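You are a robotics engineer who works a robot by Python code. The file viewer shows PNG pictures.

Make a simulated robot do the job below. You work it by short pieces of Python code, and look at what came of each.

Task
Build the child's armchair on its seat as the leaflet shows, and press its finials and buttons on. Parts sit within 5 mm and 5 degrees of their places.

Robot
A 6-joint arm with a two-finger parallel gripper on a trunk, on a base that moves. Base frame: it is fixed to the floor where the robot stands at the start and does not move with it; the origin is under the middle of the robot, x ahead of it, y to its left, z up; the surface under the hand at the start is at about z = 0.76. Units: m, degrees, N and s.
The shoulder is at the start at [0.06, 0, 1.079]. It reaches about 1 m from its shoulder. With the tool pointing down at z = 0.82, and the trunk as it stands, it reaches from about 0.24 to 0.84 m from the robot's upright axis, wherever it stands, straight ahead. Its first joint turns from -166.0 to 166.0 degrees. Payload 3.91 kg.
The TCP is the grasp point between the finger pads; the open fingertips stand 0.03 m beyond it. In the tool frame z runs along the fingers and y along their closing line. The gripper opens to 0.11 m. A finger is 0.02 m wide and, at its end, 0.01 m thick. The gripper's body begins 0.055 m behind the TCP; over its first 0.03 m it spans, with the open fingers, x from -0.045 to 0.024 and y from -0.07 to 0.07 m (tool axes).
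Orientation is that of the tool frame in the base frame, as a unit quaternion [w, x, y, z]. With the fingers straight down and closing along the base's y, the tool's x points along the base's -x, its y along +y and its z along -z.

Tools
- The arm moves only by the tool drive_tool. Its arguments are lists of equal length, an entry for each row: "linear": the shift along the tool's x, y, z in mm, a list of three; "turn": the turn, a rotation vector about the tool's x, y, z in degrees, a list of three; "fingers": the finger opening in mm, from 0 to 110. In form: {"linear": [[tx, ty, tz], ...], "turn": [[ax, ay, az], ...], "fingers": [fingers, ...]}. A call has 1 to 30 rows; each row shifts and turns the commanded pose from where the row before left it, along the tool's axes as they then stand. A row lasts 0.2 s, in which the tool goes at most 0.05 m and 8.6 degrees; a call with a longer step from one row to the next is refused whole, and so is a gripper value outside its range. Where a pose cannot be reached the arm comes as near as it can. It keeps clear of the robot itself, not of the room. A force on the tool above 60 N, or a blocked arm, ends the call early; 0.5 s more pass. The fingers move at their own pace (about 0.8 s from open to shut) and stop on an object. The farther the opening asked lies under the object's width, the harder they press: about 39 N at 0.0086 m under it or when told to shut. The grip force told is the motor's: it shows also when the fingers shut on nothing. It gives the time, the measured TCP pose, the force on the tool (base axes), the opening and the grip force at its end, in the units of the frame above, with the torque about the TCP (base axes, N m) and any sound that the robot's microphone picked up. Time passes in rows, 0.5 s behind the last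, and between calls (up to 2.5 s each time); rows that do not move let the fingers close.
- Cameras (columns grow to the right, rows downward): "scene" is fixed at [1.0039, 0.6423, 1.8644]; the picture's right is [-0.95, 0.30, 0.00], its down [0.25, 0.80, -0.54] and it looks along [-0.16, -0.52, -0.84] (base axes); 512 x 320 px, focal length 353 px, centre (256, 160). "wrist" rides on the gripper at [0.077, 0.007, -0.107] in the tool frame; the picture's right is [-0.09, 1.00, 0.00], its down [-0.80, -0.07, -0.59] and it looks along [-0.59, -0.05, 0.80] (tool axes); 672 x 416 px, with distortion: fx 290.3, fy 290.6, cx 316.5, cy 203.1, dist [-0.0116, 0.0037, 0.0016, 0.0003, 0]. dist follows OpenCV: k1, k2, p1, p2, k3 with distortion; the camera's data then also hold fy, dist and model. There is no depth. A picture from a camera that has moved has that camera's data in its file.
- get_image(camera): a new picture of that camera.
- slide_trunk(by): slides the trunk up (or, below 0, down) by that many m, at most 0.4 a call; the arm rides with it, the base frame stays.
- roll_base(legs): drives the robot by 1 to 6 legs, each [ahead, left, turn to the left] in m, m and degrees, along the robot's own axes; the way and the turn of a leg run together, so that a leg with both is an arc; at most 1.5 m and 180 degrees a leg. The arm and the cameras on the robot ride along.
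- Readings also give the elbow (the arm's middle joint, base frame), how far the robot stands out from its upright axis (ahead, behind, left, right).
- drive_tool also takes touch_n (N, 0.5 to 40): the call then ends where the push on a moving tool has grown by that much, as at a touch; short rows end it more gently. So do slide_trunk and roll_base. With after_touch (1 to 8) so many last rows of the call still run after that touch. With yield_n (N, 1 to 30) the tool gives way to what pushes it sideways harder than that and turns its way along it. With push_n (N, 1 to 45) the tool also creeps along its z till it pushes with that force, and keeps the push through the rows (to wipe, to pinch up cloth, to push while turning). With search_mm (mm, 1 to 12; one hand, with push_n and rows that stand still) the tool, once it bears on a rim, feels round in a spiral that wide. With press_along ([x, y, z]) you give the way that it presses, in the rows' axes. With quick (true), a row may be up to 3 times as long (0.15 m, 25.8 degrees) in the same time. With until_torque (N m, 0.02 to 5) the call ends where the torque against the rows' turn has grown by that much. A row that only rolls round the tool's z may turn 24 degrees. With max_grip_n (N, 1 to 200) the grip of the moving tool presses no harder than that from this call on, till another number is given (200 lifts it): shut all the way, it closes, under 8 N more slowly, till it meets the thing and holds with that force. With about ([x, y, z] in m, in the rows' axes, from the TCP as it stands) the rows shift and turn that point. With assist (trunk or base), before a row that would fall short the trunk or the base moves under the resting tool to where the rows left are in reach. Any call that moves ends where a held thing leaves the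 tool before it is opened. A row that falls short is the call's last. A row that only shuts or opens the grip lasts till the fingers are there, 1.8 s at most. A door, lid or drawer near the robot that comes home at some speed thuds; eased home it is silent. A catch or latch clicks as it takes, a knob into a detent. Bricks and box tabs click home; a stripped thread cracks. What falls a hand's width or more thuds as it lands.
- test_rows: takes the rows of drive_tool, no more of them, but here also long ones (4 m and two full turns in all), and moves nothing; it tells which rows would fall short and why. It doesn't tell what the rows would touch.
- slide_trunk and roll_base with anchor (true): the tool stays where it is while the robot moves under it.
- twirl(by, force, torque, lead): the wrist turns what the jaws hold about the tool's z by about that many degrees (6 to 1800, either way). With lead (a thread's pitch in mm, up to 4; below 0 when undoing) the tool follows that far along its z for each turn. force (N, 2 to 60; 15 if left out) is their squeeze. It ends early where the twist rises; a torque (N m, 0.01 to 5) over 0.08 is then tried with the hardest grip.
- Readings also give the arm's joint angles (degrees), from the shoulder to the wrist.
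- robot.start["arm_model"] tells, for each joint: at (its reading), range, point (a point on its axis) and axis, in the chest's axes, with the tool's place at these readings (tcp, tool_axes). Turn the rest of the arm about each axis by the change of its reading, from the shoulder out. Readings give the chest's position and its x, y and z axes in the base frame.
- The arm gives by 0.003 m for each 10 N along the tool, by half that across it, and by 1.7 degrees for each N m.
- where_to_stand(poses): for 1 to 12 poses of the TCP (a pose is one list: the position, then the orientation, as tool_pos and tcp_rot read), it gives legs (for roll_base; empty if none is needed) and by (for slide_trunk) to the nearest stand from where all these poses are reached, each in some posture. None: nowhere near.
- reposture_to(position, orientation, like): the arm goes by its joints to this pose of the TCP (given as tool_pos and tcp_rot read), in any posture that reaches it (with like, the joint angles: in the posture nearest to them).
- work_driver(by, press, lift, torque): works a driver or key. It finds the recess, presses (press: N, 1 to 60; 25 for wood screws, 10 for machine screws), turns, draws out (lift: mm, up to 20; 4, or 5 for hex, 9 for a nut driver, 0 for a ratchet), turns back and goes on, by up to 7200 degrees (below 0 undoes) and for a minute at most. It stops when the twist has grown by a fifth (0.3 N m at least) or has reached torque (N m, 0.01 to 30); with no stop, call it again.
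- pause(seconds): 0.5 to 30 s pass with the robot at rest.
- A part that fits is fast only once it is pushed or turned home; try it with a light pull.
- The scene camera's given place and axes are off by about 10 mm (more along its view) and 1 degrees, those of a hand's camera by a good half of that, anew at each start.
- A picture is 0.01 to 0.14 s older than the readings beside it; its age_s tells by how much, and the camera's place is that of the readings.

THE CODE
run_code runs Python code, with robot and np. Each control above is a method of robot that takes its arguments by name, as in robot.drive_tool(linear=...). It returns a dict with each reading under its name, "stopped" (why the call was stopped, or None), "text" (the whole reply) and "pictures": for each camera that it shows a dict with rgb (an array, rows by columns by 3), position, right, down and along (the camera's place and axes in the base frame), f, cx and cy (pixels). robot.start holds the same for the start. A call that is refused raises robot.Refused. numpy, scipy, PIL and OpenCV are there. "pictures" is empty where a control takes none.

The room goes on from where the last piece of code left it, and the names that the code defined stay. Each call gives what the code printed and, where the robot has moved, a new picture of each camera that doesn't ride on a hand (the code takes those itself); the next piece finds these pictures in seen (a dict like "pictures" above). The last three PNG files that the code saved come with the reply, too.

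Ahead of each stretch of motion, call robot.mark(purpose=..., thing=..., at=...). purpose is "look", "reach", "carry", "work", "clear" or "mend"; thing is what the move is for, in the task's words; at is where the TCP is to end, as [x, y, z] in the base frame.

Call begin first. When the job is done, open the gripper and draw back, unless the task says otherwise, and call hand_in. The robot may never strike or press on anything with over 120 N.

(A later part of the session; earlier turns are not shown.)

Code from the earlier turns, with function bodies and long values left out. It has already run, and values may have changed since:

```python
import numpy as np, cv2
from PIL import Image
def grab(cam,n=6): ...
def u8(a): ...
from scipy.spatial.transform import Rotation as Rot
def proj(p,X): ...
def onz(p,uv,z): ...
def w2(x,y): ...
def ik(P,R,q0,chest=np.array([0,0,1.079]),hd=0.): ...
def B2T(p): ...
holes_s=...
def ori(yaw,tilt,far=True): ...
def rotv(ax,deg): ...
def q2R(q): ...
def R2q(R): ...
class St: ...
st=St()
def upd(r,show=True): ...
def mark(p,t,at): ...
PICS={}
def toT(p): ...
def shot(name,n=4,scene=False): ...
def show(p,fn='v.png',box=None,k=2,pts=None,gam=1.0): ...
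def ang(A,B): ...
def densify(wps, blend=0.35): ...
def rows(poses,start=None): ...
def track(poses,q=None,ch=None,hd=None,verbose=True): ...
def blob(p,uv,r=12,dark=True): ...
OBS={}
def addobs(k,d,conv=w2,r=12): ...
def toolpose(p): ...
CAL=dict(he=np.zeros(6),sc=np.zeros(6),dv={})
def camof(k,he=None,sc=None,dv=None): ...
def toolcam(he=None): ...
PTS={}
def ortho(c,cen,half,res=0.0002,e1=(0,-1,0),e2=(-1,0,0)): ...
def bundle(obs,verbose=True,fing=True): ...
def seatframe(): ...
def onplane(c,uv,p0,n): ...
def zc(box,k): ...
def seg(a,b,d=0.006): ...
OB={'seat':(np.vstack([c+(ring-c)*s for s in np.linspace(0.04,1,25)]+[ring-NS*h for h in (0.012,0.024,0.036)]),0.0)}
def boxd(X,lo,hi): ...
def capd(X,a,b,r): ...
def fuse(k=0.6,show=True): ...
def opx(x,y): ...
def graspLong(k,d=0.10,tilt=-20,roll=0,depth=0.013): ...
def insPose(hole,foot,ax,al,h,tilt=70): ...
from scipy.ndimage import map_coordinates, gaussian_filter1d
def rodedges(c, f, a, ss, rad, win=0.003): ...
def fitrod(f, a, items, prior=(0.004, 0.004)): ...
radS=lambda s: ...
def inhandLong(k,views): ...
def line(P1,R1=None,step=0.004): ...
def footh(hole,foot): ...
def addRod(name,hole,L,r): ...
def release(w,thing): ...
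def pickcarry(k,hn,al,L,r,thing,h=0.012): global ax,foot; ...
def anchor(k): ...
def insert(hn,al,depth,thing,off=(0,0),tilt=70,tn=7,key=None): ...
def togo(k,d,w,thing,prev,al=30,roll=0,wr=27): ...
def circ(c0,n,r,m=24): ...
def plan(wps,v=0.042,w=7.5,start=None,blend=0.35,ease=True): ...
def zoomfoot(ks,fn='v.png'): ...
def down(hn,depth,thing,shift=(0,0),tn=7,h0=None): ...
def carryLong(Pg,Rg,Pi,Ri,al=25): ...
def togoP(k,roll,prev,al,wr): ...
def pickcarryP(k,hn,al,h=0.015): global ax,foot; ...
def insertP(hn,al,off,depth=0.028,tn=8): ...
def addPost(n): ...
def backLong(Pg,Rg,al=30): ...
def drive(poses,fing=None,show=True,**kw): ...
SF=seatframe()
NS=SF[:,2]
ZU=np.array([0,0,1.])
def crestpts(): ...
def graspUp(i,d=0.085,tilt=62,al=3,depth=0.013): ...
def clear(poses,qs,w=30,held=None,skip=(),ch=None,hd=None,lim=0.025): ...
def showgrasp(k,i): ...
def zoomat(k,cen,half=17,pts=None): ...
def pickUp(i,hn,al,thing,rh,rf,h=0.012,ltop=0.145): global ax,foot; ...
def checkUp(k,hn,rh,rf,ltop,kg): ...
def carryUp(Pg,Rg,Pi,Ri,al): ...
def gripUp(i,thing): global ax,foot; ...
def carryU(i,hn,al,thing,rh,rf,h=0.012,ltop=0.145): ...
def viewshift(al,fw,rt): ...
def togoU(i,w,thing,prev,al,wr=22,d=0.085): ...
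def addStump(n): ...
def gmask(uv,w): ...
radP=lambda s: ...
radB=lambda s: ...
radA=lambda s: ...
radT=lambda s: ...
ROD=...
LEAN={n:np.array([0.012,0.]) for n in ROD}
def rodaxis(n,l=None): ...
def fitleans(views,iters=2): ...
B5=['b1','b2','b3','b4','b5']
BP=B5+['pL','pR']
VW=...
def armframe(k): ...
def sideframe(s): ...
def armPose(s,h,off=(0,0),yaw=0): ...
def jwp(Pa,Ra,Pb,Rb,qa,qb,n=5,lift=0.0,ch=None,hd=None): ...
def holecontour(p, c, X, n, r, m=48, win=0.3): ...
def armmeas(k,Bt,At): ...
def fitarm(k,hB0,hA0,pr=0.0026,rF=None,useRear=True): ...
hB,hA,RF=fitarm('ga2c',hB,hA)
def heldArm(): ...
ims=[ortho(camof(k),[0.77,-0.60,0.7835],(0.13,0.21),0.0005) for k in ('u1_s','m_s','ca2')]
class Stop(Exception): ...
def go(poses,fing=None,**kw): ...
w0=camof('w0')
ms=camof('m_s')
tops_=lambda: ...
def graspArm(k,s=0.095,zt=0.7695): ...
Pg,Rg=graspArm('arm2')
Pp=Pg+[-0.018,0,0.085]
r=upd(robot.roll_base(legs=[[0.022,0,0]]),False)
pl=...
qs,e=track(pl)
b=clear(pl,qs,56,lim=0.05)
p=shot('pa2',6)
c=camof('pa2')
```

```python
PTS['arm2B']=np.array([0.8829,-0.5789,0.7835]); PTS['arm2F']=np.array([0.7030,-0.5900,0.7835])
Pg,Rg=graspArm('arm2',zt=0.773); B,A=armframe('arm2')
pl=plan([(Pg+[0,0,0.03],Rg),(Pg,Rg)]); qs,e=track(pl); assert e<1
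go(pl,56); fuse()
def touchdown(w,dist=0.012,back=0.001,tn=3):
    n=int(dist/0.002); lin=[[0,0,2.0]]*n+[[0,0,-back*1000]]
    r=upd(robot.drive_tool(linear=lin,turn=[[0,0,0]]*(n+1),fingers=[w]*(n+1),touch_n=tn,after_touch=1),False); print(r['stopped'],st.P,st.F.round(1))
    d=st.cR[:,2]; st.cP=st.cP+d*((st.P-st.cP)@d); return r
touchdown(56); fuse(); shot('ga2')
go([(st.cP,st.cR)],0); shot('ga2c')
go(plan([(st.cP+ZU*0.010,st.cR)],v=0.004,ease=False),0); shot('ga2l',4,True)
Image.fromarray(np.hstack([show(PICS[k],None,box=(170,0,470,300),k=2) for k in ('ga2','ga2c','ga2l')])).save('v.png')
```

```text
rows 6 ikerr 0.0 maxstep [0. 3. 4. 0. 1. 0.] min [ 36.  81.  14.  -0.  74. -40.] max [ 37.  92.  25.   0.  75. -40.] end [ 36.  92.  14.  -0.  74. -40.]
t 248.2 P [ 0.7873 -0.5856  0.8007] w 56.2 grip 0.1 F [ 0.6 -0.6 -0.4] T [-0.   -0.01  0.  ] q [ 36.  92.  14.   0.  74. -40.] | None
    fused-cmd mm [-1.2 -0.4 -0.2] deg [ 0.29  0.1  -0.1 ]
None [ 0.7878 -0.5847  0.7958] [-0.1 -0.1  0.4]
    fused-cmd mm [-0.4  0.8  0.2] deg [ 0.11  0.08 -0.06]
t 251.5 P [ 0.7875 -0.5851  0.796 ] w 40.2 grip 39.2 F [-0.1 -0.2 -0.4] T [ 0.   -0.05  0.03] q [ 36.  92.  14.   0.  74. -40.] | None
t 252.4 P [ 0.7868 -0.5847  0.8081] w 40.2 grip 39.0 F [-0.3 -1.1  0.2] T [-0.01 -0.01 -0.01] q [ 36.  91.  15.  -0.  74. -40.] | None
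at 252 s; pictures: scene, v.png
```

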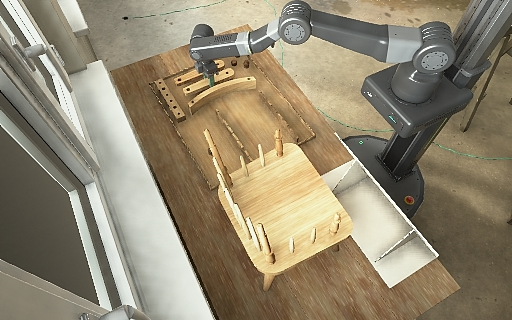

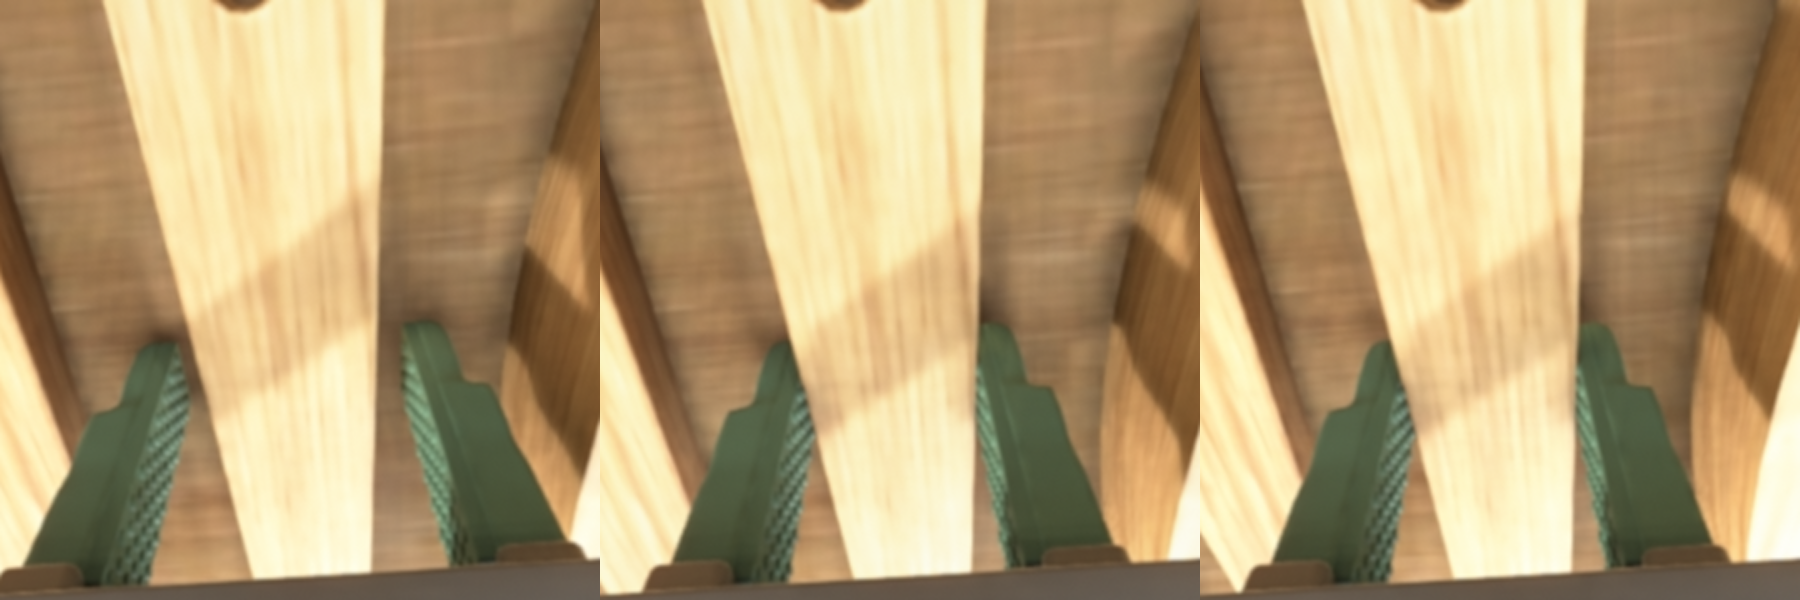

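```python
print(st.log[-3]['text'].split('\n')[-2:])
shot('ga2m',6)
cs=[camof(k) for k in ('ga2','ga2c')]
hB=np.mean([c['TR'].T@(B-c['TP']) for c in cs],0); hA=Rot.from_matrix([c['TR'].T@A for c in cs]).mean().as_matrix(); print(hB,hA[:,2],hA[:,0])
def edgesArm(k,hB,hA,ss):
    tc=toolcam(); im=PICS[k]['rgb']; out=[]
    for s in ss:
        row=[]
        for sg in (-1,1):
            w=0.0172+(-s)*0.0305; t=np.arange(w-0.004,w+0.004,0.00005); pr=0
            for ds in (-0.002,-0.001,0,0.001,0.002):
                uv=proj(tc,hB+hA[:,0]*(s+ds)+sg*t[:,None]*hA[:,1]); pr=pr+np.array([map_coordinates(im[...,j],[uv[:,1],uv[:,0]],order=3) for j in range(3)])
            g=np.linalg.norm(gaussian_filter1d(pr,6,axis=1,order=1),axis=0); row.append(sg*t[np.argmax(g)])
        out.append(row)
    return np.array(out)
ss=np.array([-0.165,-0.15,-0.135,-0.12,-0.07,-0.055,-0.04])
for k in ('ga2','ga2c','ga2l','ga2m'):
    e=edgesArm(k,hB,hA,ss)*1000; im=PICS[k]['rgb'][:16,286:294,1].mean(1); th=(im[0]+im[-1])/2; i=np.argmax(im>th)
    print(k,'w',(e[:,1]-e[:,0]).round(2),'c',e.mean(1).round(2),'hole edge',round(i-1+(th-im[i-1])/(im[i]-im[i-1]),2))
```

```text
['chest position: [0.1644, -0.0486, 1.1171]', 'chest axes: [[0.9818, 0.1899, -0.0018], [-0.1899, 0.9818, 0.0018], [0.0021, -0.0014, 1.0]]']
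[-0.0961 -0.0002  0.0127] [ 0.0001  0.0015 -1.    ] [-1.      0.0014 -0.0001]
ga2 w [44.77 43.85 42.84 42.02 38.97 38.25 37.34] c [-0.1  -0.05 -0.2  -0.05 -0.2  -0.25 -0.25] hole edge 5.04
ga2c w [44.92 44.05 42.99 42.22 39.17 38.25 37.44] c [-0.08  0.   -0.18  0.   -0.05 -0.15 -0.1 ] hole edge 4.74
ga2l w [44.97 44.1  43.04 42.27 39.12 38.15 37.34] c [-0.05 -0.03 -0.15 -0.03 -0.08 -0.15 -0.05] hole edge 4.73
ga2m w [44.97 44.05 42.99 42.27 39.12 38.15 37.29] c [-0.05  0.   -0.13 -0.03 -0.08 -0.15 -0.07] hole edge 4.74
at 252 s; pictures: none, as the robot has not moved
```

```python
c=camof('pa2'); p=PICS['pa2']
Bp=onz(c,blob(p,proj(c,PTS['arm2B'])[0],16)[0],0.7835); Fp=onz(c,blob(p,proj(c,PTS['arm2F'])[0],16)[0],0.7835); Lp=np.linalg.norm(Bp-Fp)
e=(Bp-Fp)/Lp; Ap=np.c_[e,np.cross(ZU,e),ZU]; hb=c['TR'].T@(Bp-c['TP']); ha=c['TR'].T@Ap
ew=edgesArm('pa2',hb,ha,ss)*1000; print(Lp,((ew[:,1]-ew[:,0])*0.18/Lp).round(2)); armmeas('pa2',hb,ha)
WREF=(ew[:,1]-ew[:,0])*0.18/Lp
def armInHand(k,hB,hA):
    tc=toolcam(); e=edgesArm(k,hB,hA,ss)*1000; w=e[:,1]-e[:,0]; H=(tc['position']-hB)@hA[:,2]
    dz=H*(1-np.mean(WREF/w)); hB=hB+hA[:,2]*dz
    e=edgesArm(k,hB,hA,ss)*1000; co=np.polyfit(ss,e.mean(1)/1000,1); hB=hB+hA[:,1]*co[1]; hA=hA@rotv([0,0,1],np.degrees(co[0]))
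    t=np.linspace(-0.1775,-0.168,96); uv=proj(tc,hB+t[:,None]*hA[:,0]); pr=map_coordinates(PICS[k]['rgb'][...,1],[uv[:,1],uv[:,0]],order=1,mode='nearest')
    th=(pr[uv[:,1]>0.5][:3].mean()+pr[-10:].mean())/2; s=t[np.argmax((pr>th)&(uv[:,1]>0.5))]; ds=s-(-0.18+RF); hB=hB+hA[:,0]*ds
    print(k,'dz',round(dz*1000,2),'dy',round(co[1]*1000,2),'yaw',round(np.degrees(co[0]),2),'ds',round(ds*1000,2),'w/ref',(w/WREF).round(3)); return hB,hA
hB,hA=armInHand('ga2m',hB,hA); print(hB)
LEAN['pR']=np.array([0.0235,-0.0045]); LEAN['pL']=np.array([0.024,0.001])
def postAt(s,h): f,a=rodaxis('p'+s); return f+a*h
def armPose(s,h,off=(0,0),pitch=0,yaw=0):
    # underside of the arm at height h on the (leaning) post; pitch lowers the front end about the hole's middle
    A=sideframe(s)@rotv([0,0,1],yaw)@rotv([0,1,0],-pitch); R=A@hA.T
    mid=postAt(s,h+0.0085)+SF@np.array([off[0],off[1],0])/1000
    return mid+A[:,2]*0.0085-R@hB,R
for h,pt in ((0.311,5),(0.29,5),(0.27,2),(0.25,0),(0.108,0)):
    P_,R_=armPose('R',h,pitch=pt); q,e=ik(P_,R_,np.array([-10,55,25,0,90,5]),st.ch,st.hd); print(h,P_,q.round(0),round(e,1),R_[:,2].round(3))
Pe,Re=armPose('R',0.311,(-22,-80),5)
cc=toolcam(); print(proj(cc,(np.array([postAt('R',0.301),postAt('R',0.233)])-Pe)@Re))
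pl=plan([(st.cP+[-0.01,0.003,0.085],st.cR),(np.array([0.80,-0.33,1.17]),Re),(Pe+[-0.02,-0.05,0.003],Re),(Pe,Re)],v=0.035); qs,e=track(pl); b=clear(pl,qs,40,heldArm(),lim=0.04)
```

```text
0.18103175214647027 [45.01 44.15 42.99 42.28 39.2  38.24 37.57]
pa2 front [-180.82    0.03    6.42] rear [0. 0.] px [299.57  22.93] [325.11 243.29]
ga2m dz -0.25 dy -0.12 yaw -0.02 ds -0.72 w/ref [0.999 0.998 1.    1.    0.998 0.998 0.992]
[-0.0953 -0.0003  0.0129]
0.311 [ 0.8952 -0.0344  1.2797] [ -9.  57.  11.   1. 113.   4.] 0.0 [-0.015  0.009 -1.   ]
0.29 [ 0.8926 -0.0343  1.2589] [ -9.  55.  18.   1. 108.   4.] 0.0 [-0.015  0.009 -1.   ]
0.27 [ 0.8914 -0.0342  1.244 ] [ -9.  57.  17.   1. 110.   4.] 0.0 [-0.067  0.004 -0.998]
0.25 [ 0.8899 -0.034   1.2274] [ -9.  58.  18.   1. 110.   4.] 0.0 [-0.101  0.001 -0.995]
0.108 [ 0.8722 -0.0335  1.0865] [-9. 57. 42.  1. 87.  4.] 0.0 [-0.101  0.001 -0.995]
[[426.7511 293.4741]
 [406.8297 229.959 ]]
rows 25 ikerr 0.0 maxstep [3. 4. 5. 0. 3. 3.] min [ -3.  46.  15.  -0.  74. -40.] max [ 36.  91.  47.   1. 109.  -3.] end [ -3.  51.  21.   1. 109.  -3.]
  near: {'fing-table': (22, 0), 'held0-table': (22, 0), 'held1-table': (22, 0), 'fing-crest': (24, 0), 'held1-crest': (37, 0), 'fing-arm1': (32, 0), 'held0-arm1': (37, 0)}
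at 252 s; pictures: none, as the robot has not moved
```

```python
hB=hB+hA[:,0]*0.0001
Pe,Re=armPose('R',0.309,(-36,-95),8)
print(proj(cc,(np.array([postAt('R',0.301),postAt('R',0.233)])-Pe)@Re))
pl=plan([(st.cP+[-0.01,0.003,0.085],st.cR),(np.array([0.80,-0.33,1.17]),Re),(Pe,Re)],v=0.035); qs,e=track(pl); b=clear(pl,qs,40,heldArm(),lim=0.02); assert e<1
mark('carry','arm',armPose('R',0.108)[0])
go(pl,0); fuse()
p=shot('tR0',6,True); c=camof('tR0'); cs=camof('tR0_s')
armInHand('tR0',hB,hA)
Bw=c['TP']+c['TR']@hB; Aw=c['TR']@hA
show(p,pts=proj(c,np.array([postAt('R',0.301),postAt('R',0.233),postAt('R',0.109)]+[rodaxis(n)[0]+rodaxis(n)[1]*0.252 for n in B5]+[PTS[n] for n in holes_s])))
u=proj(cs,Bw)[0].round(); show(cs,'s1.png',box=(u[0]-30,u[1]-30,u[0]+90,u[1]+60),k=11,pts=proj(cs,np.array([postAt('R',0.301),Bw,Bw-Aw[:,0]*0.18])))
```

```text
[[440.6051 301.6317]
 [419.4964 236.4559]]
rows 24 ikerr 0.0 maxstep [3. 4. 5. 0. 3. 3.] min [ -1.  44.  15.  -0.  74. -40.] max [ 36.  91.  49.   1. 101.  -4.] end [ -1.  46.  31.   1. 101.  -4.]
  near: {}
t 258.1 P [ 0.8563 -0.1292  1.2763] w 40.2 grip 39.2 F [-0.3 -0.3 -1.1] T [0.   0.01 0.01] q [ -1.  46.  32.   0. 100.  -4.] | None
    fused-cmd mm [-1.8  0.7  0.6] deg [-0.21  0.02  0.13]
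tR0 dz -1.52 dy 1.33 yaw 1.07 ds -0.12 w/ref [0.949 0.972 0.924 1.006 1.084 0.999 0.99 ]
at 258 s; pictures: scene, v.png, s1.png
```

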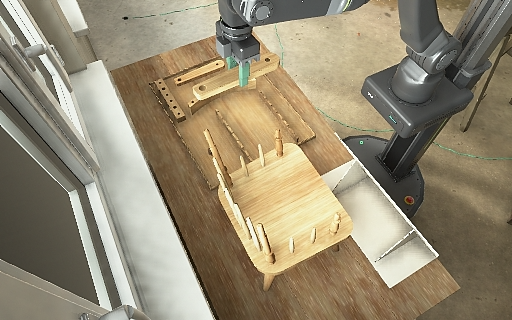

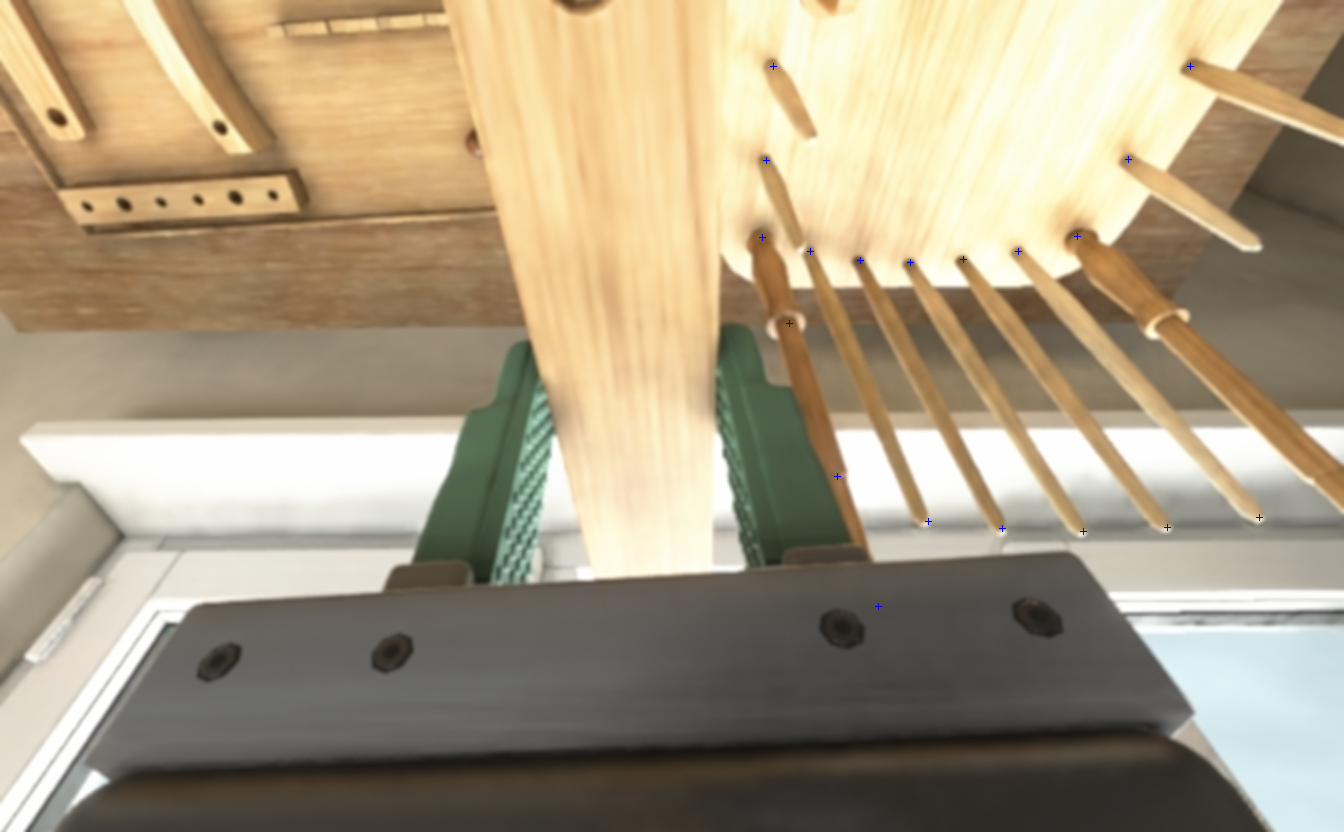

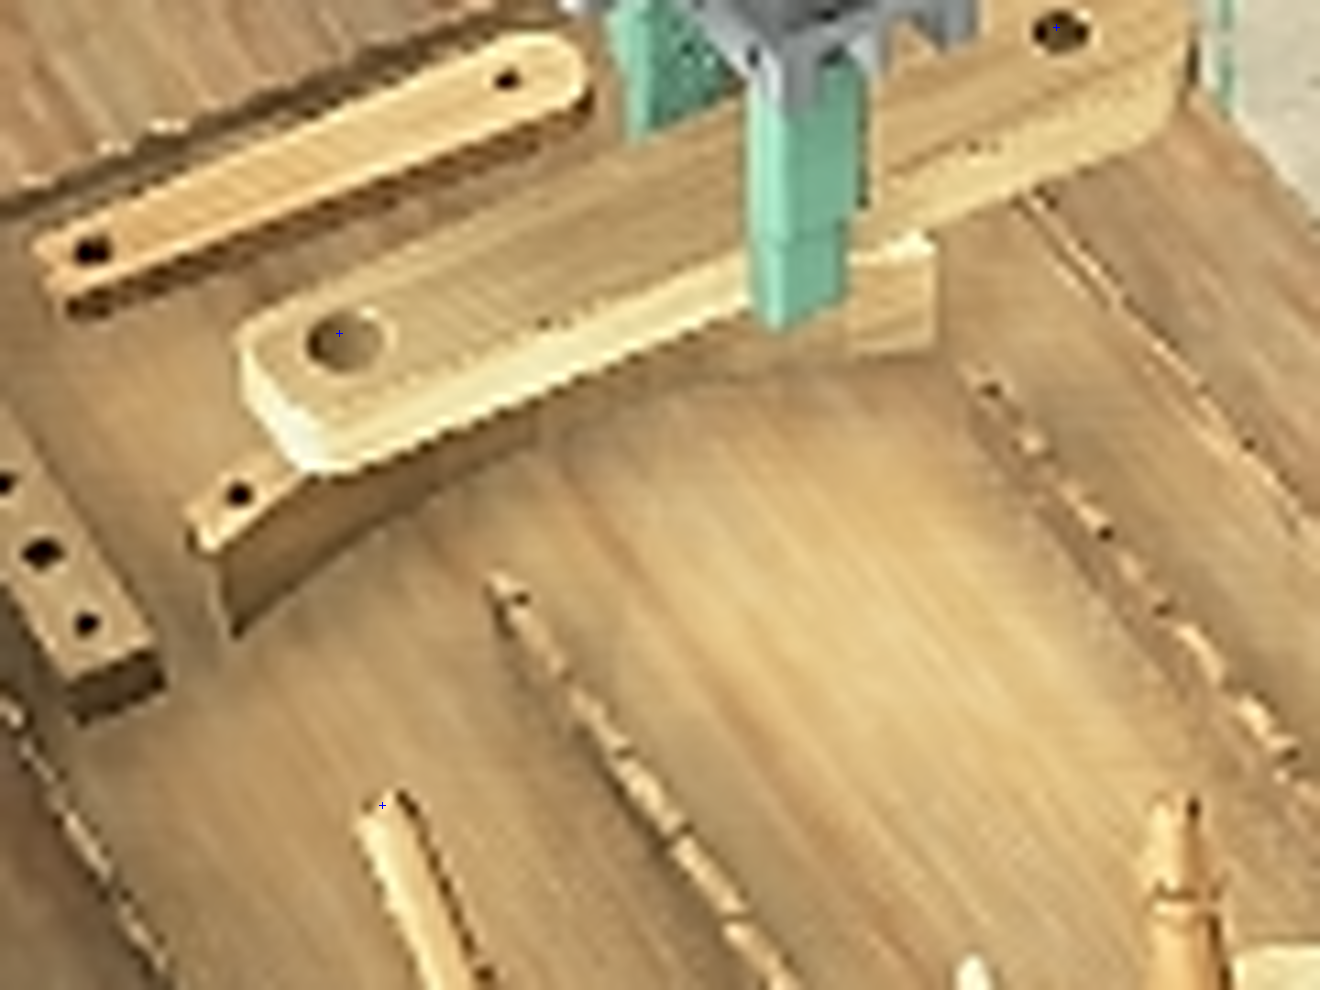

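```python
def gmask(uv,w):
    x,y=uv
    if y>300-(x-95)*0.058-6 and 35<x<605: return False
    hw=8+(w/2+14)*1.9*(1+(y-160)/300)
    if y>155 and abs(x-(316+(y-165)*0.07))<hw: return False
    if w>38 and w<43 and 218+y*0.2<x<366: return False
    return True
VW['tR0']=BP+['aR1','aR2','aL1','aL2']
LEAN['b2']=np.array([0.018,0.001]); LEAN['b1']=np.array([0.019,0.002])
fitleans(VW,3); print((CAL['dv']['tR0'][:3]*1000).round(2),np.degrees(CAL['dv']['tR0'][3:]).round(2))
c=camof('tR0'); print(((c['TP']-st.cP)*1000).round(2), np.degrees(Rot.from_matrix(c['TR']@st.cR.T).as_rotvec()).round(2))
show(c,box=(370,0,672,290),k=4,pts=proj(c,np.array([postAt('R',0.233),postAt('R',0.109),postAt('L',0.233),postAt('L',0.109)]+[rodaxis(n)[0]+rodaxis(n)[1]*0.252 for n in B5]+[rodaxis(n)[0]+rodaxis(n)[1]*0.119 for n in ('aR1','aR2','aL2')]+[PTS[n] for n in holes_s])))
```

```text
aL1 lean mm/100mm [ 1.24 -0.16] sd [0.34 0.38] 50
aL2 lean mm/100mm [1.28 0.  ] sd [0.31 0.23] 87
aR1 lean mm/100mm [ 1.49 -0.77] sd [1.15 0.58] 29
aR2 lean mm/100mm [1.25 0.13] sd [0.5  0.25] 80
b1 lean mm/100mm [2.24 0.34] sd [0.24 0.18] 105
b2 lean mm/100mm [1.97 0.2 ] sd [0.22 0.23] 134
b3 lean mm/100mm [2.03 0.27] sd [0.16 0.18] 131
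b4 lean mm/100mm [ 1.9 -0. ] sd [0.14 0.14] 139
b5 lean mm/100mm [ 1.64 -0.35] sd [0.18 0.11] 126
pL lean mm/100mm [2.58 0.1 ] sd [0.26 0.13] 50
pR lean mm/100mm [ 2.22 -0.57] sd [0.26 0.15] 33
stL lean mm/100mm [1.17 0.  ] sd [1.32 1.99] 2
median res px 0.18014125111285345
[ 0.22  1.72 -0.01] [ 0.04 -0.01  0.08]
[-0.98  2.19  0.38] [-0.09 -0.    0.17]
at 258 s; pictures: v.png
```

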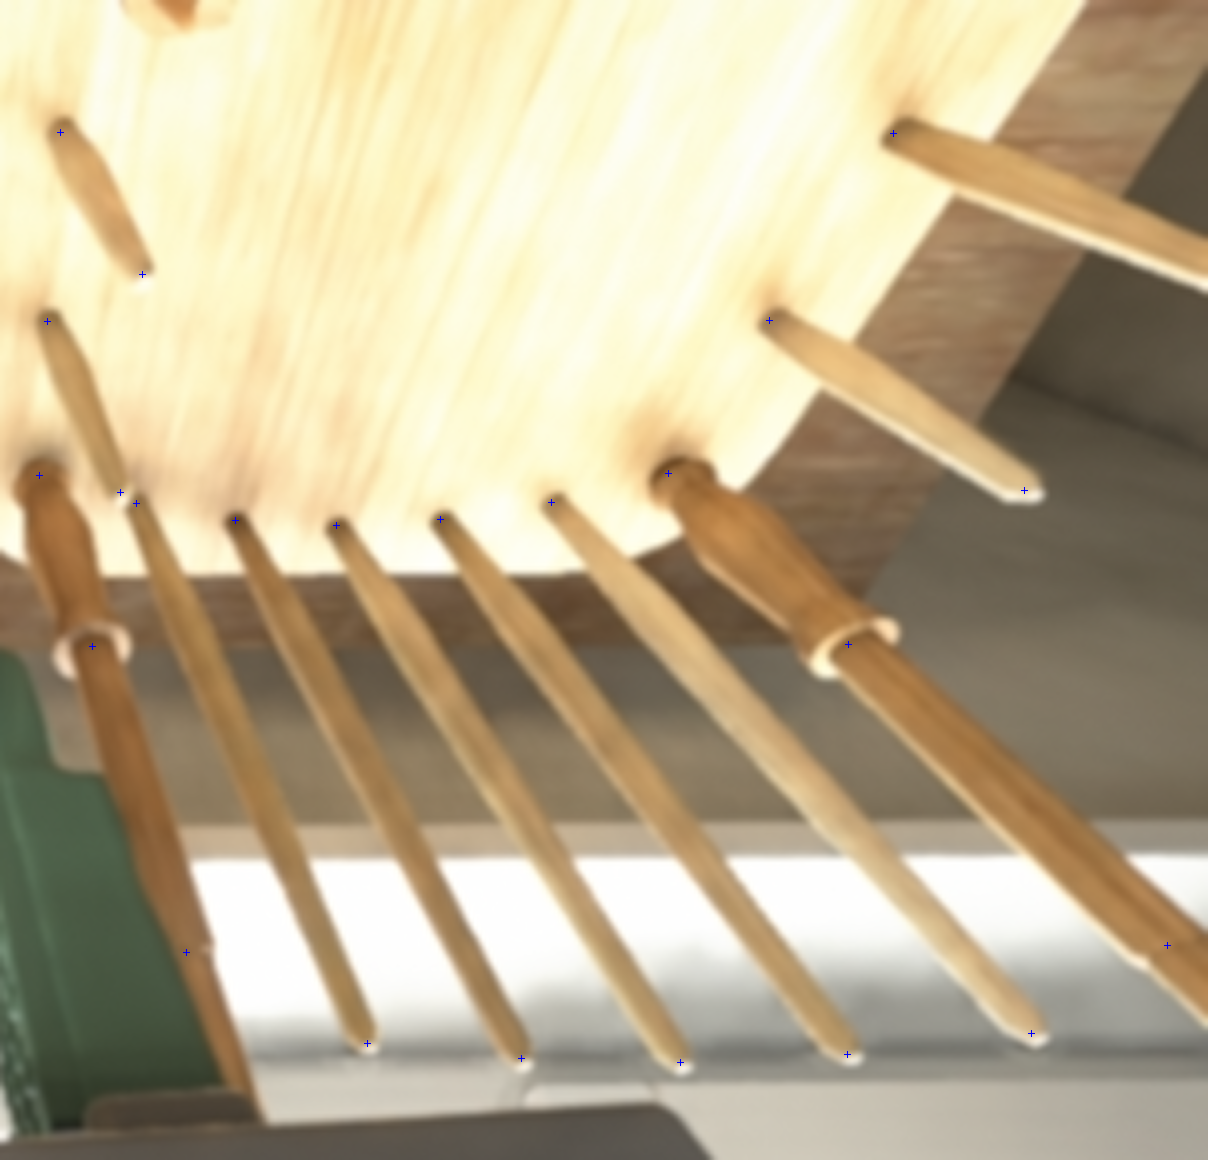

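```python
def blendanchor(k,w=0.75):
    c=camof(k); st.cP=st.cP+w*(c['TP']-st.cP); st.cR=Rot.from_rotvec(w*Rot.from_matrix(c['TR']@st.cR.T).as_rotvec()).as_matrix()@st.cR
blendanchor('tR0')
pl=plan([armPose('R',0.309,pitch=8)],v=0.035); qs,e=track(pl); assert e<1
go(pl,0)
def armcheck(k,s):
    p=shot(k,4); PICS[k+'_s']=toT(grab('scene',10)); c=camof(k); cs=camof(k+'_s'); Bw=c['TP']+c['TR']@hB; Aw=c['TR']@hA
    h=(Bw-PTS['p'+s])@NS; print('top of arm at h',round(h*1000,1),'hole-post',(SF.T@(Bw-postAt(s,h))*1000).round(1),'cmd',(SF.T@(st.cP+st.cR@hB-postAt(s,h))*1000).round(1),'T',st.T.round(2))
    a=u8(ortho(cs,Bw,0.03,0.0001,e1=-Aw[:,1],e2=-Aw[:,0])).copy(); cv2.circle(a,(300,300),82,(0,0,255),1)
    b=show(p,None,box=(170,0,470,300),k=2,pts=proj(c,np.array([rodaxis(n)[0]+rodaxis(n)[1]*0.252 for n in B5]+[PTS[n] for n in holes_s])))
    Image.fromarray(np.hstack([a,b])).save('v.png')
armcheck('tR1','R')
```

```text
rows 7 ikerr 0.0 maxstep [2. 2. 3. 0. 1. 2.] min [ -9.  46.  19.   0. 100.  -4.] max [ -1.  53.  32.   1. 106.   4.] end [ -9.  53.  19.   0. 106.   4.]
t 259.8 P [ 0.8943 -0.034   1.2717] w 40.2 grip 39.3 F [ 0.6 -0.3  0. ] T [ 0.02 -0.02  0.  ] q [ -9.  53.  20.   0. 105.   4.] | None
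top of arm at h 325.4 hole-post [-2.   0.6  0.1] cmd [-1.4 -0.1  0.5] T [ 0.02 -0.02  0.  ]
at 260 s; pictures: scene, v.png
```

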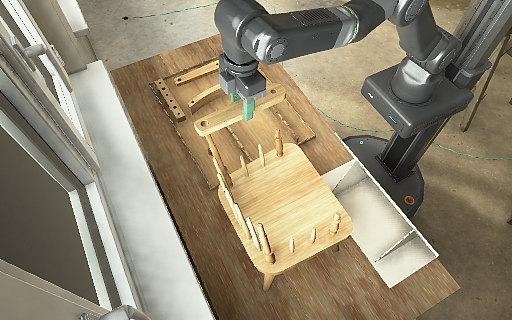

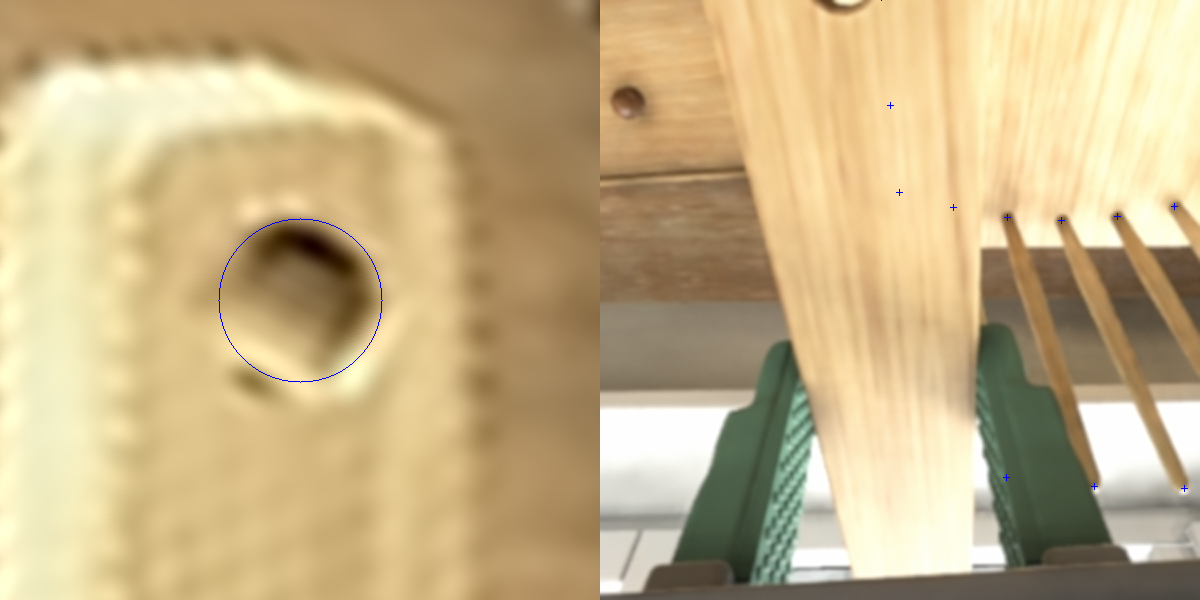

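```python
mark('work','arm',armPose('R',0.108)[0])
pl=plan([armPose('R',0.299,pitch=6),armPose('R',0.282,pitch=3.5)],v=0.0045,w=1,ease=False); qs,e=track(pl); assert e<1
r=drive(pl,0,touch_n=2); armcheck('tR2','R')
```

```text
rows 5 ikerr 0.0 maxstep [0. 1. 2. 0. 2. 0.] min [ -9.  53.  17.   0. 105.   4.] max [ -9.  56.  20.   1. 109.   4.] end [ -9.  56.  17.   1. 109.   4.]
t 261.3 P [ 0.8916 -0.0348  1.252 ] w 40.2 grip 39.0 F [ 0.   0.1 -0.9] T [-0.02 -0.02 -0.01] q [ -9.  55.  18.   1. 109.   4.] | None
top of arm at h 298.5 hole-post [-1.3 -0.2  0.1] cmd [-0.7  0.   0.5] T [-0.02 -0.02 -0.01]
at 261 s; pictures: scene, v.png
```

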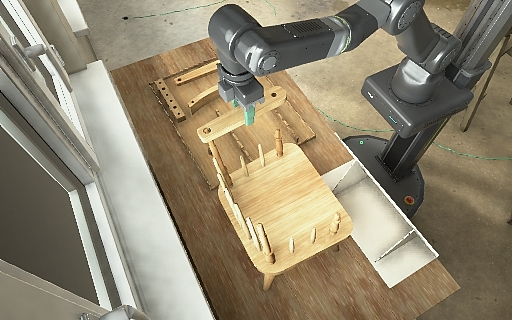

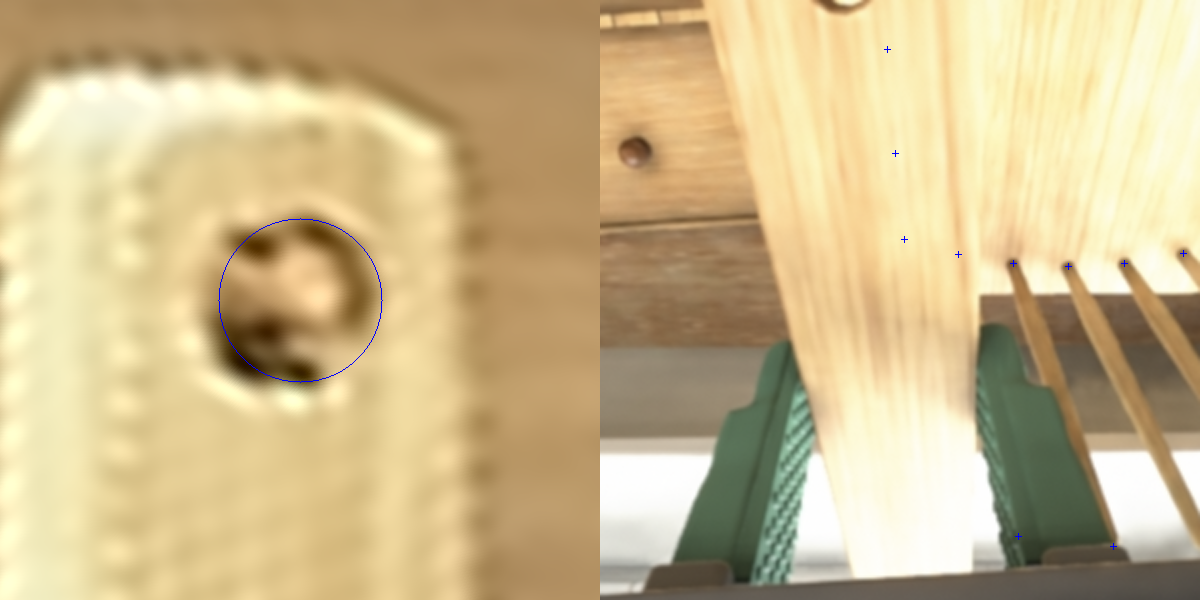

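```python
LEAN['pR']=np.array([0.0255,-0.0045]); OFF=(0.6,0.1)
pl=plan([armPose('R',0.255,OFF,pitch=0),armPose('R',0.240,OFF,pitch=-0.7)],v=0.005,w=1,ease=False)
pl+=plan([armPose('R',0.228,OFF,pitch=-0.7)],v=0.002,ease=False,start=pl[-1]); qs,e=track(pl); assert e<1
r=drive(pl,0,touch_n=1.5); armcheck('tR3','R'); armInHand('tR3',hB,hA);
```

```text
rows 14 ikerr 0.0 maxstep [0. 1. 1. 0. 1. 0.] min [ -9.  55.  16.   1. 108.   4.] max [ -9.  58.  21.   1. 111.   4.] end [ -9.  58.  21.   1. 108.   4.]
t 264.5 P [ 0.8894 -0.0349  1.2041] w 40.2 grip 39.1 F [ 0.4 -0.6 -1.1] T [-0.02 -0.04 -0.02] q [ -9.  57.  22.   1. 107.   4.] | None
top of arm at h 243.4 hole-post [ 0.4 -0.8  0.1] cmd [0.5 0.1 1.6] T [-0.02 -0.04 -0.02]
tR3 dz -1.23 dy 0.35 yaw 0.27 ds -1.32 w/ref [0.941 0.996 0.987 0.994 1.003 1.011 0.996]
at 264 s; pictures: scene, v.png
```

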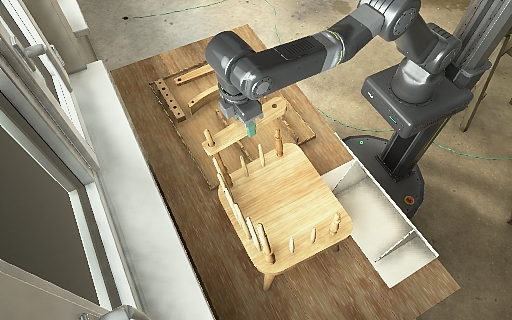

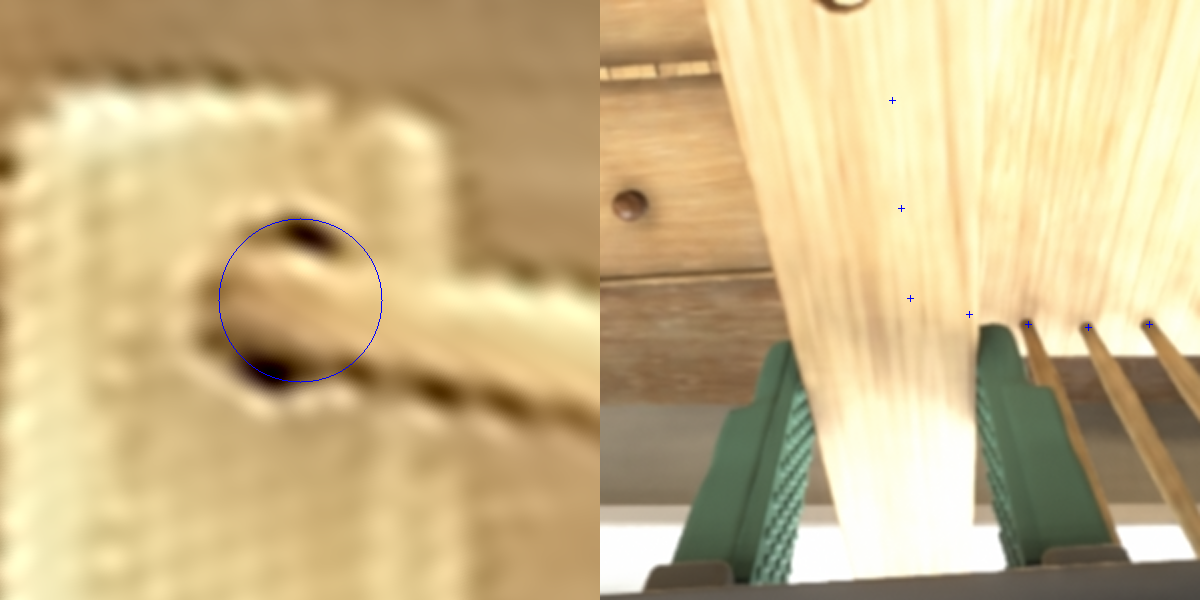

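```python
ims=[]
for k,n in (('jstR','stR'),('rstR','stR'),('ru4','stL'),('ru1','aR1'),('ru5','aR2'),('ru0','aL1'),('ru3','aL2')):
    c=camof(k); h=0.1395 if n[:2]=='st' else 0.1195
    im=u8(ortho(c,PTS[n]+NS*h,0.0125,0.0001,e1=-SF[:,1],e2=-SF[:,0])).copy(); im[125,::4]=(0,0,255); im[::4,125]=(0,0,255); cv2.putText(im,k+' '+n,(2,14),0,0.5,(255,0,0)); ims.append(im)
    print(k,n,(SF.T@(c['position']-PTS[n]-NS*h)*1000).round(0))
Image.fromarray(np.hstack(ims)).save('h.png')
```

```text
jstR stR [-47. -46.  90.]
rstR stR [-47. -45.  90.]
ru4 stL [-29. -54.  89.]
ru1 aR1 [-47. -45.  66.]
ru5 aR2 [-47. -44.  65.]
ru0 aL1 [-35. -57.  65.]
ru3 aL2 [-36. -53.  66.]
at 264 s; pictures: h.png
```

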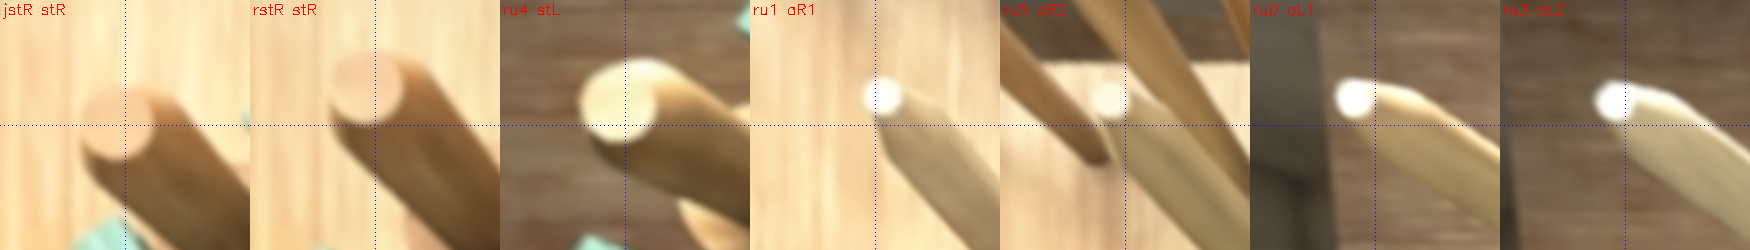

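```python
def armPoseN(s,h,off,pitch=0,yaw=0):
    A=sideframe(s)@rotv([0,0,1],yaw)@rotv([0,1,0],-pitch); R=A@hA.T
    return PTS['p'+s]+NS*(h+0.0085)+SF@np.array([off[0],off[1],0])/1000+A[:,2]*0.0085-R@hB,R
pl=plan([armPoseN('R',0.20,(5.0,-0.4),-0.3),armPoseN('R',0.146,(3.5,0.1)),armPoseN('R',0.126,(2.4,0.1)),armPoseN('R',0.104,(2.2,0.1))],v=0.005,w=1,ease=False); qs,e=track(pl); assert e<1
clear(pl,qs,40,skip=('aR1','aR2','stR','stRv'))
r=drive(pl,0,touch_n=2.5); armcheck('tR4','R'); armInHand('tR4',hB,hA);
show(PICS['tR4'],'g.png',k=1.6); cs=camof('tR4_s'); show(cs,'s1.png',box=(195,110,315,200),k=10)
```

```text
rows 26 ikerr 0.0 maxstep [0. 0. 1. 0. 1. 0.] min [-9. 56. 22.  1. 86.  4.] max [ -9.  57.  43.   1. 107.   4.] end [-9. 57. 43.  1. 86.  4.]
  near: {}
t 270.3 P [ 0.8719 -0.0342  1.0885] w 40.2 grip 39.0 F [ 0.2  0.4 -0.7] T [-0.03  0.03 -0.01] q [-9. 56. 42.  1. 87.  4.] | stopped in row 26: the force on the tool changed by as much as was asked; the commanded po
top of arm at h 127.1 hole-post [-1.6 -0.6  0. ] cmd [-1.3  0.7 -0.1] T [-0.03  0.03 -0.01]
tR4 dz -2.76 dy 0.98 yaw 0.92 ds 3.28 w/ref [0.991 0.962 0.923 0.955 1.003 1.01  0.998]
at 270 s; pictures: scene, v.png, g.png, s1.png
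```

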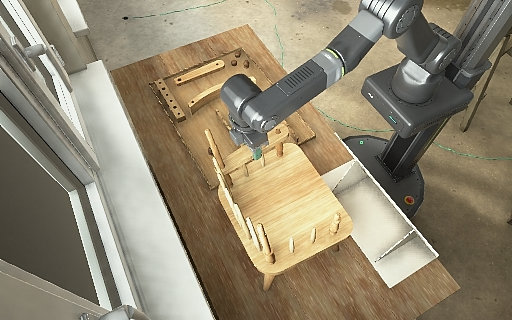

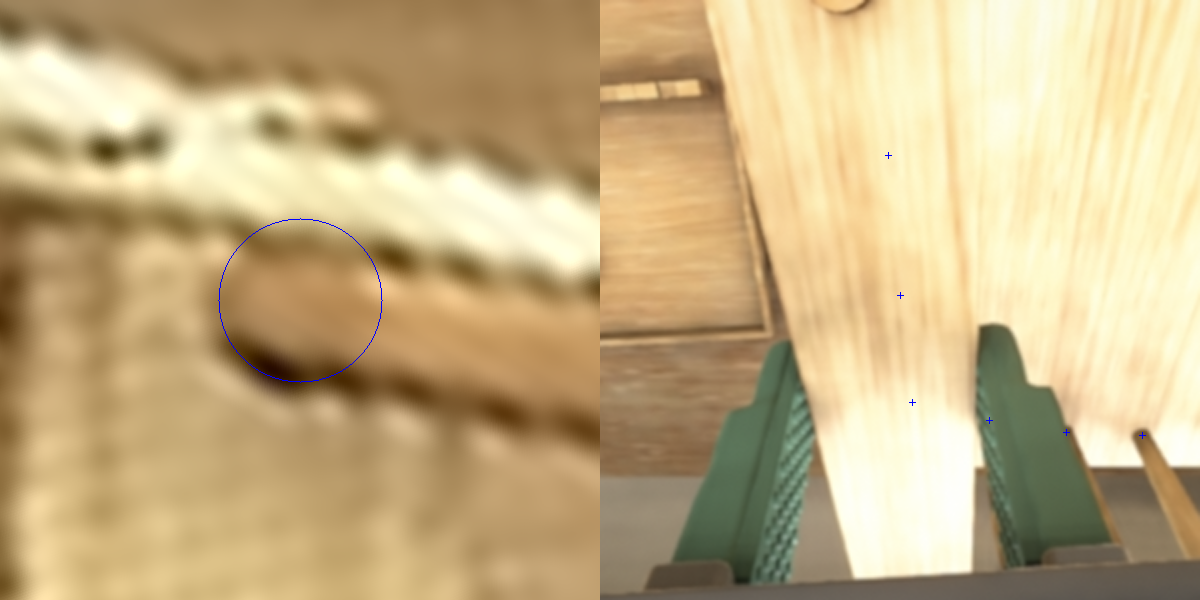

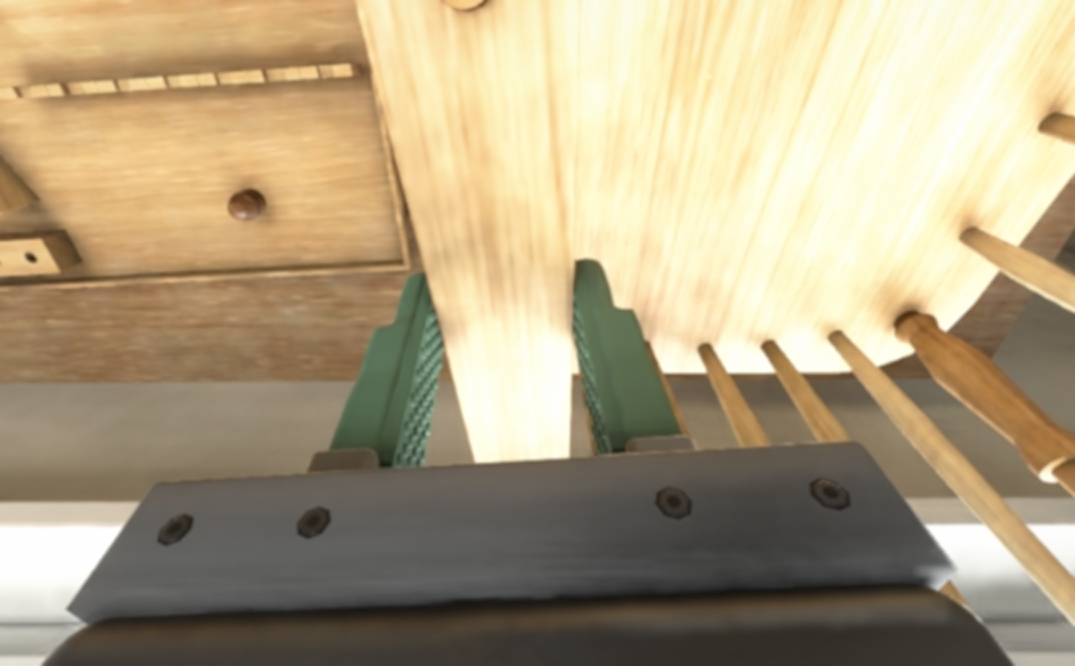

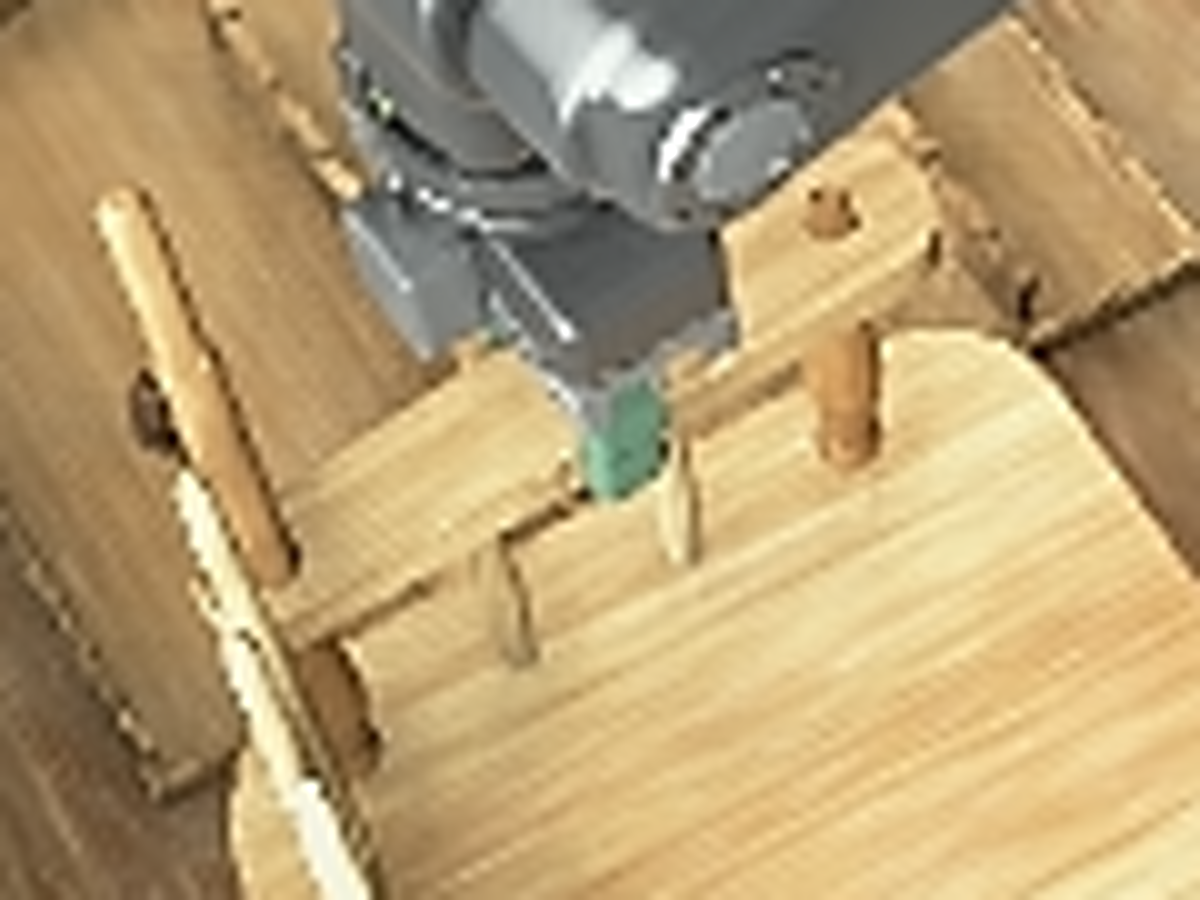

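```python
def addArm(s):
    A=sideframe(s); B=PTS['p'+s]+NS*0.1185+A[:,0]*0.002
    OB['arm'+s]=(np.vstack([seg(B-A[:,0]*0.202+A[:,1]*sg*0.014,B+A[:,0]*0.011+A[:,1]*sg*0.009) for sg in (-1,0,1)]),0.0085)
addArm('R')
PTS['arm1B']=np.array([0.8915,-0.6592,0.7835]); PTS['arm1F']=np.array([0.7118,-0.6678,0.7835])
Pg,Rg=graspArm('arm1',zt=0.7675); Pp=Pg+[-0.018,0,0.085]
P,R=st.cP,st.cR
pl=plan([(P-R[:,2]*0.05,R),(np.array([0.82,-0.22,1.10]),Rg),(Pp+[0,0.125,0],Rg)]); qs,e=track(pl); b=clear(pl,qs,56); assert e<1 and min([x for x,_ in b.values()]+[1])>0.003
release(56,'arm'); mark('reach','arm',Pg)
go(pl,56)
r=upd(robot.roll_base(legs=[[0,-0.125,0]]),False); print(r['stopped'],st.ch,st.hd)
p=shot('pa1',6,True); anchor('pa1'); c=camof('pa1')
for n in ('arm1B','arm1F'):
    cc_,_=blob(p,proj(c,PTS[n])[0],16); X=onz(c,cc_,0.7835); print(n,X,PTS[n]); PTS[n+'m']=X
show(p,k=1.6,pts=proj(c,np.array([PTS['arm1B'],PTS['arm1F']]))); show(camof('pa1_s'),'s1.png',box=(195,110,315,200),k=8)
```

```text
rows 19 ikerr 0.0 maxstep [3. 4. 5. 0. 4. 3.] min [ -9.  49.  33.  -0.  67. -37.] max [34. 78. 57.  1. 93.  4.] end [ 34.  78.  33.  -0.  69. -37.]
  near: {'fing-armR': (9, 0)}
t 275.8 P [ 0.7795 -0.539   0.8817] w 56.5 grip 0.1 F [ 0.5 -0.3  0. ] T [-0.01 -0.01 -0.02] q [ 34.  77.  34.   0.  69. -37.] | None
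None [ 0.1515 -0.2024  1.1176] -0.06426532750633207
arm1B [ 0.8926 -0.6588  0.7835] [ 0.8915 -0.6592  0.7835]
arm1F [ 0.7117 -0.668   0.7835] [ 0.7118 -0.6678  0.7835]
at 277 s; pictures: scene, v.png, s1.png
```

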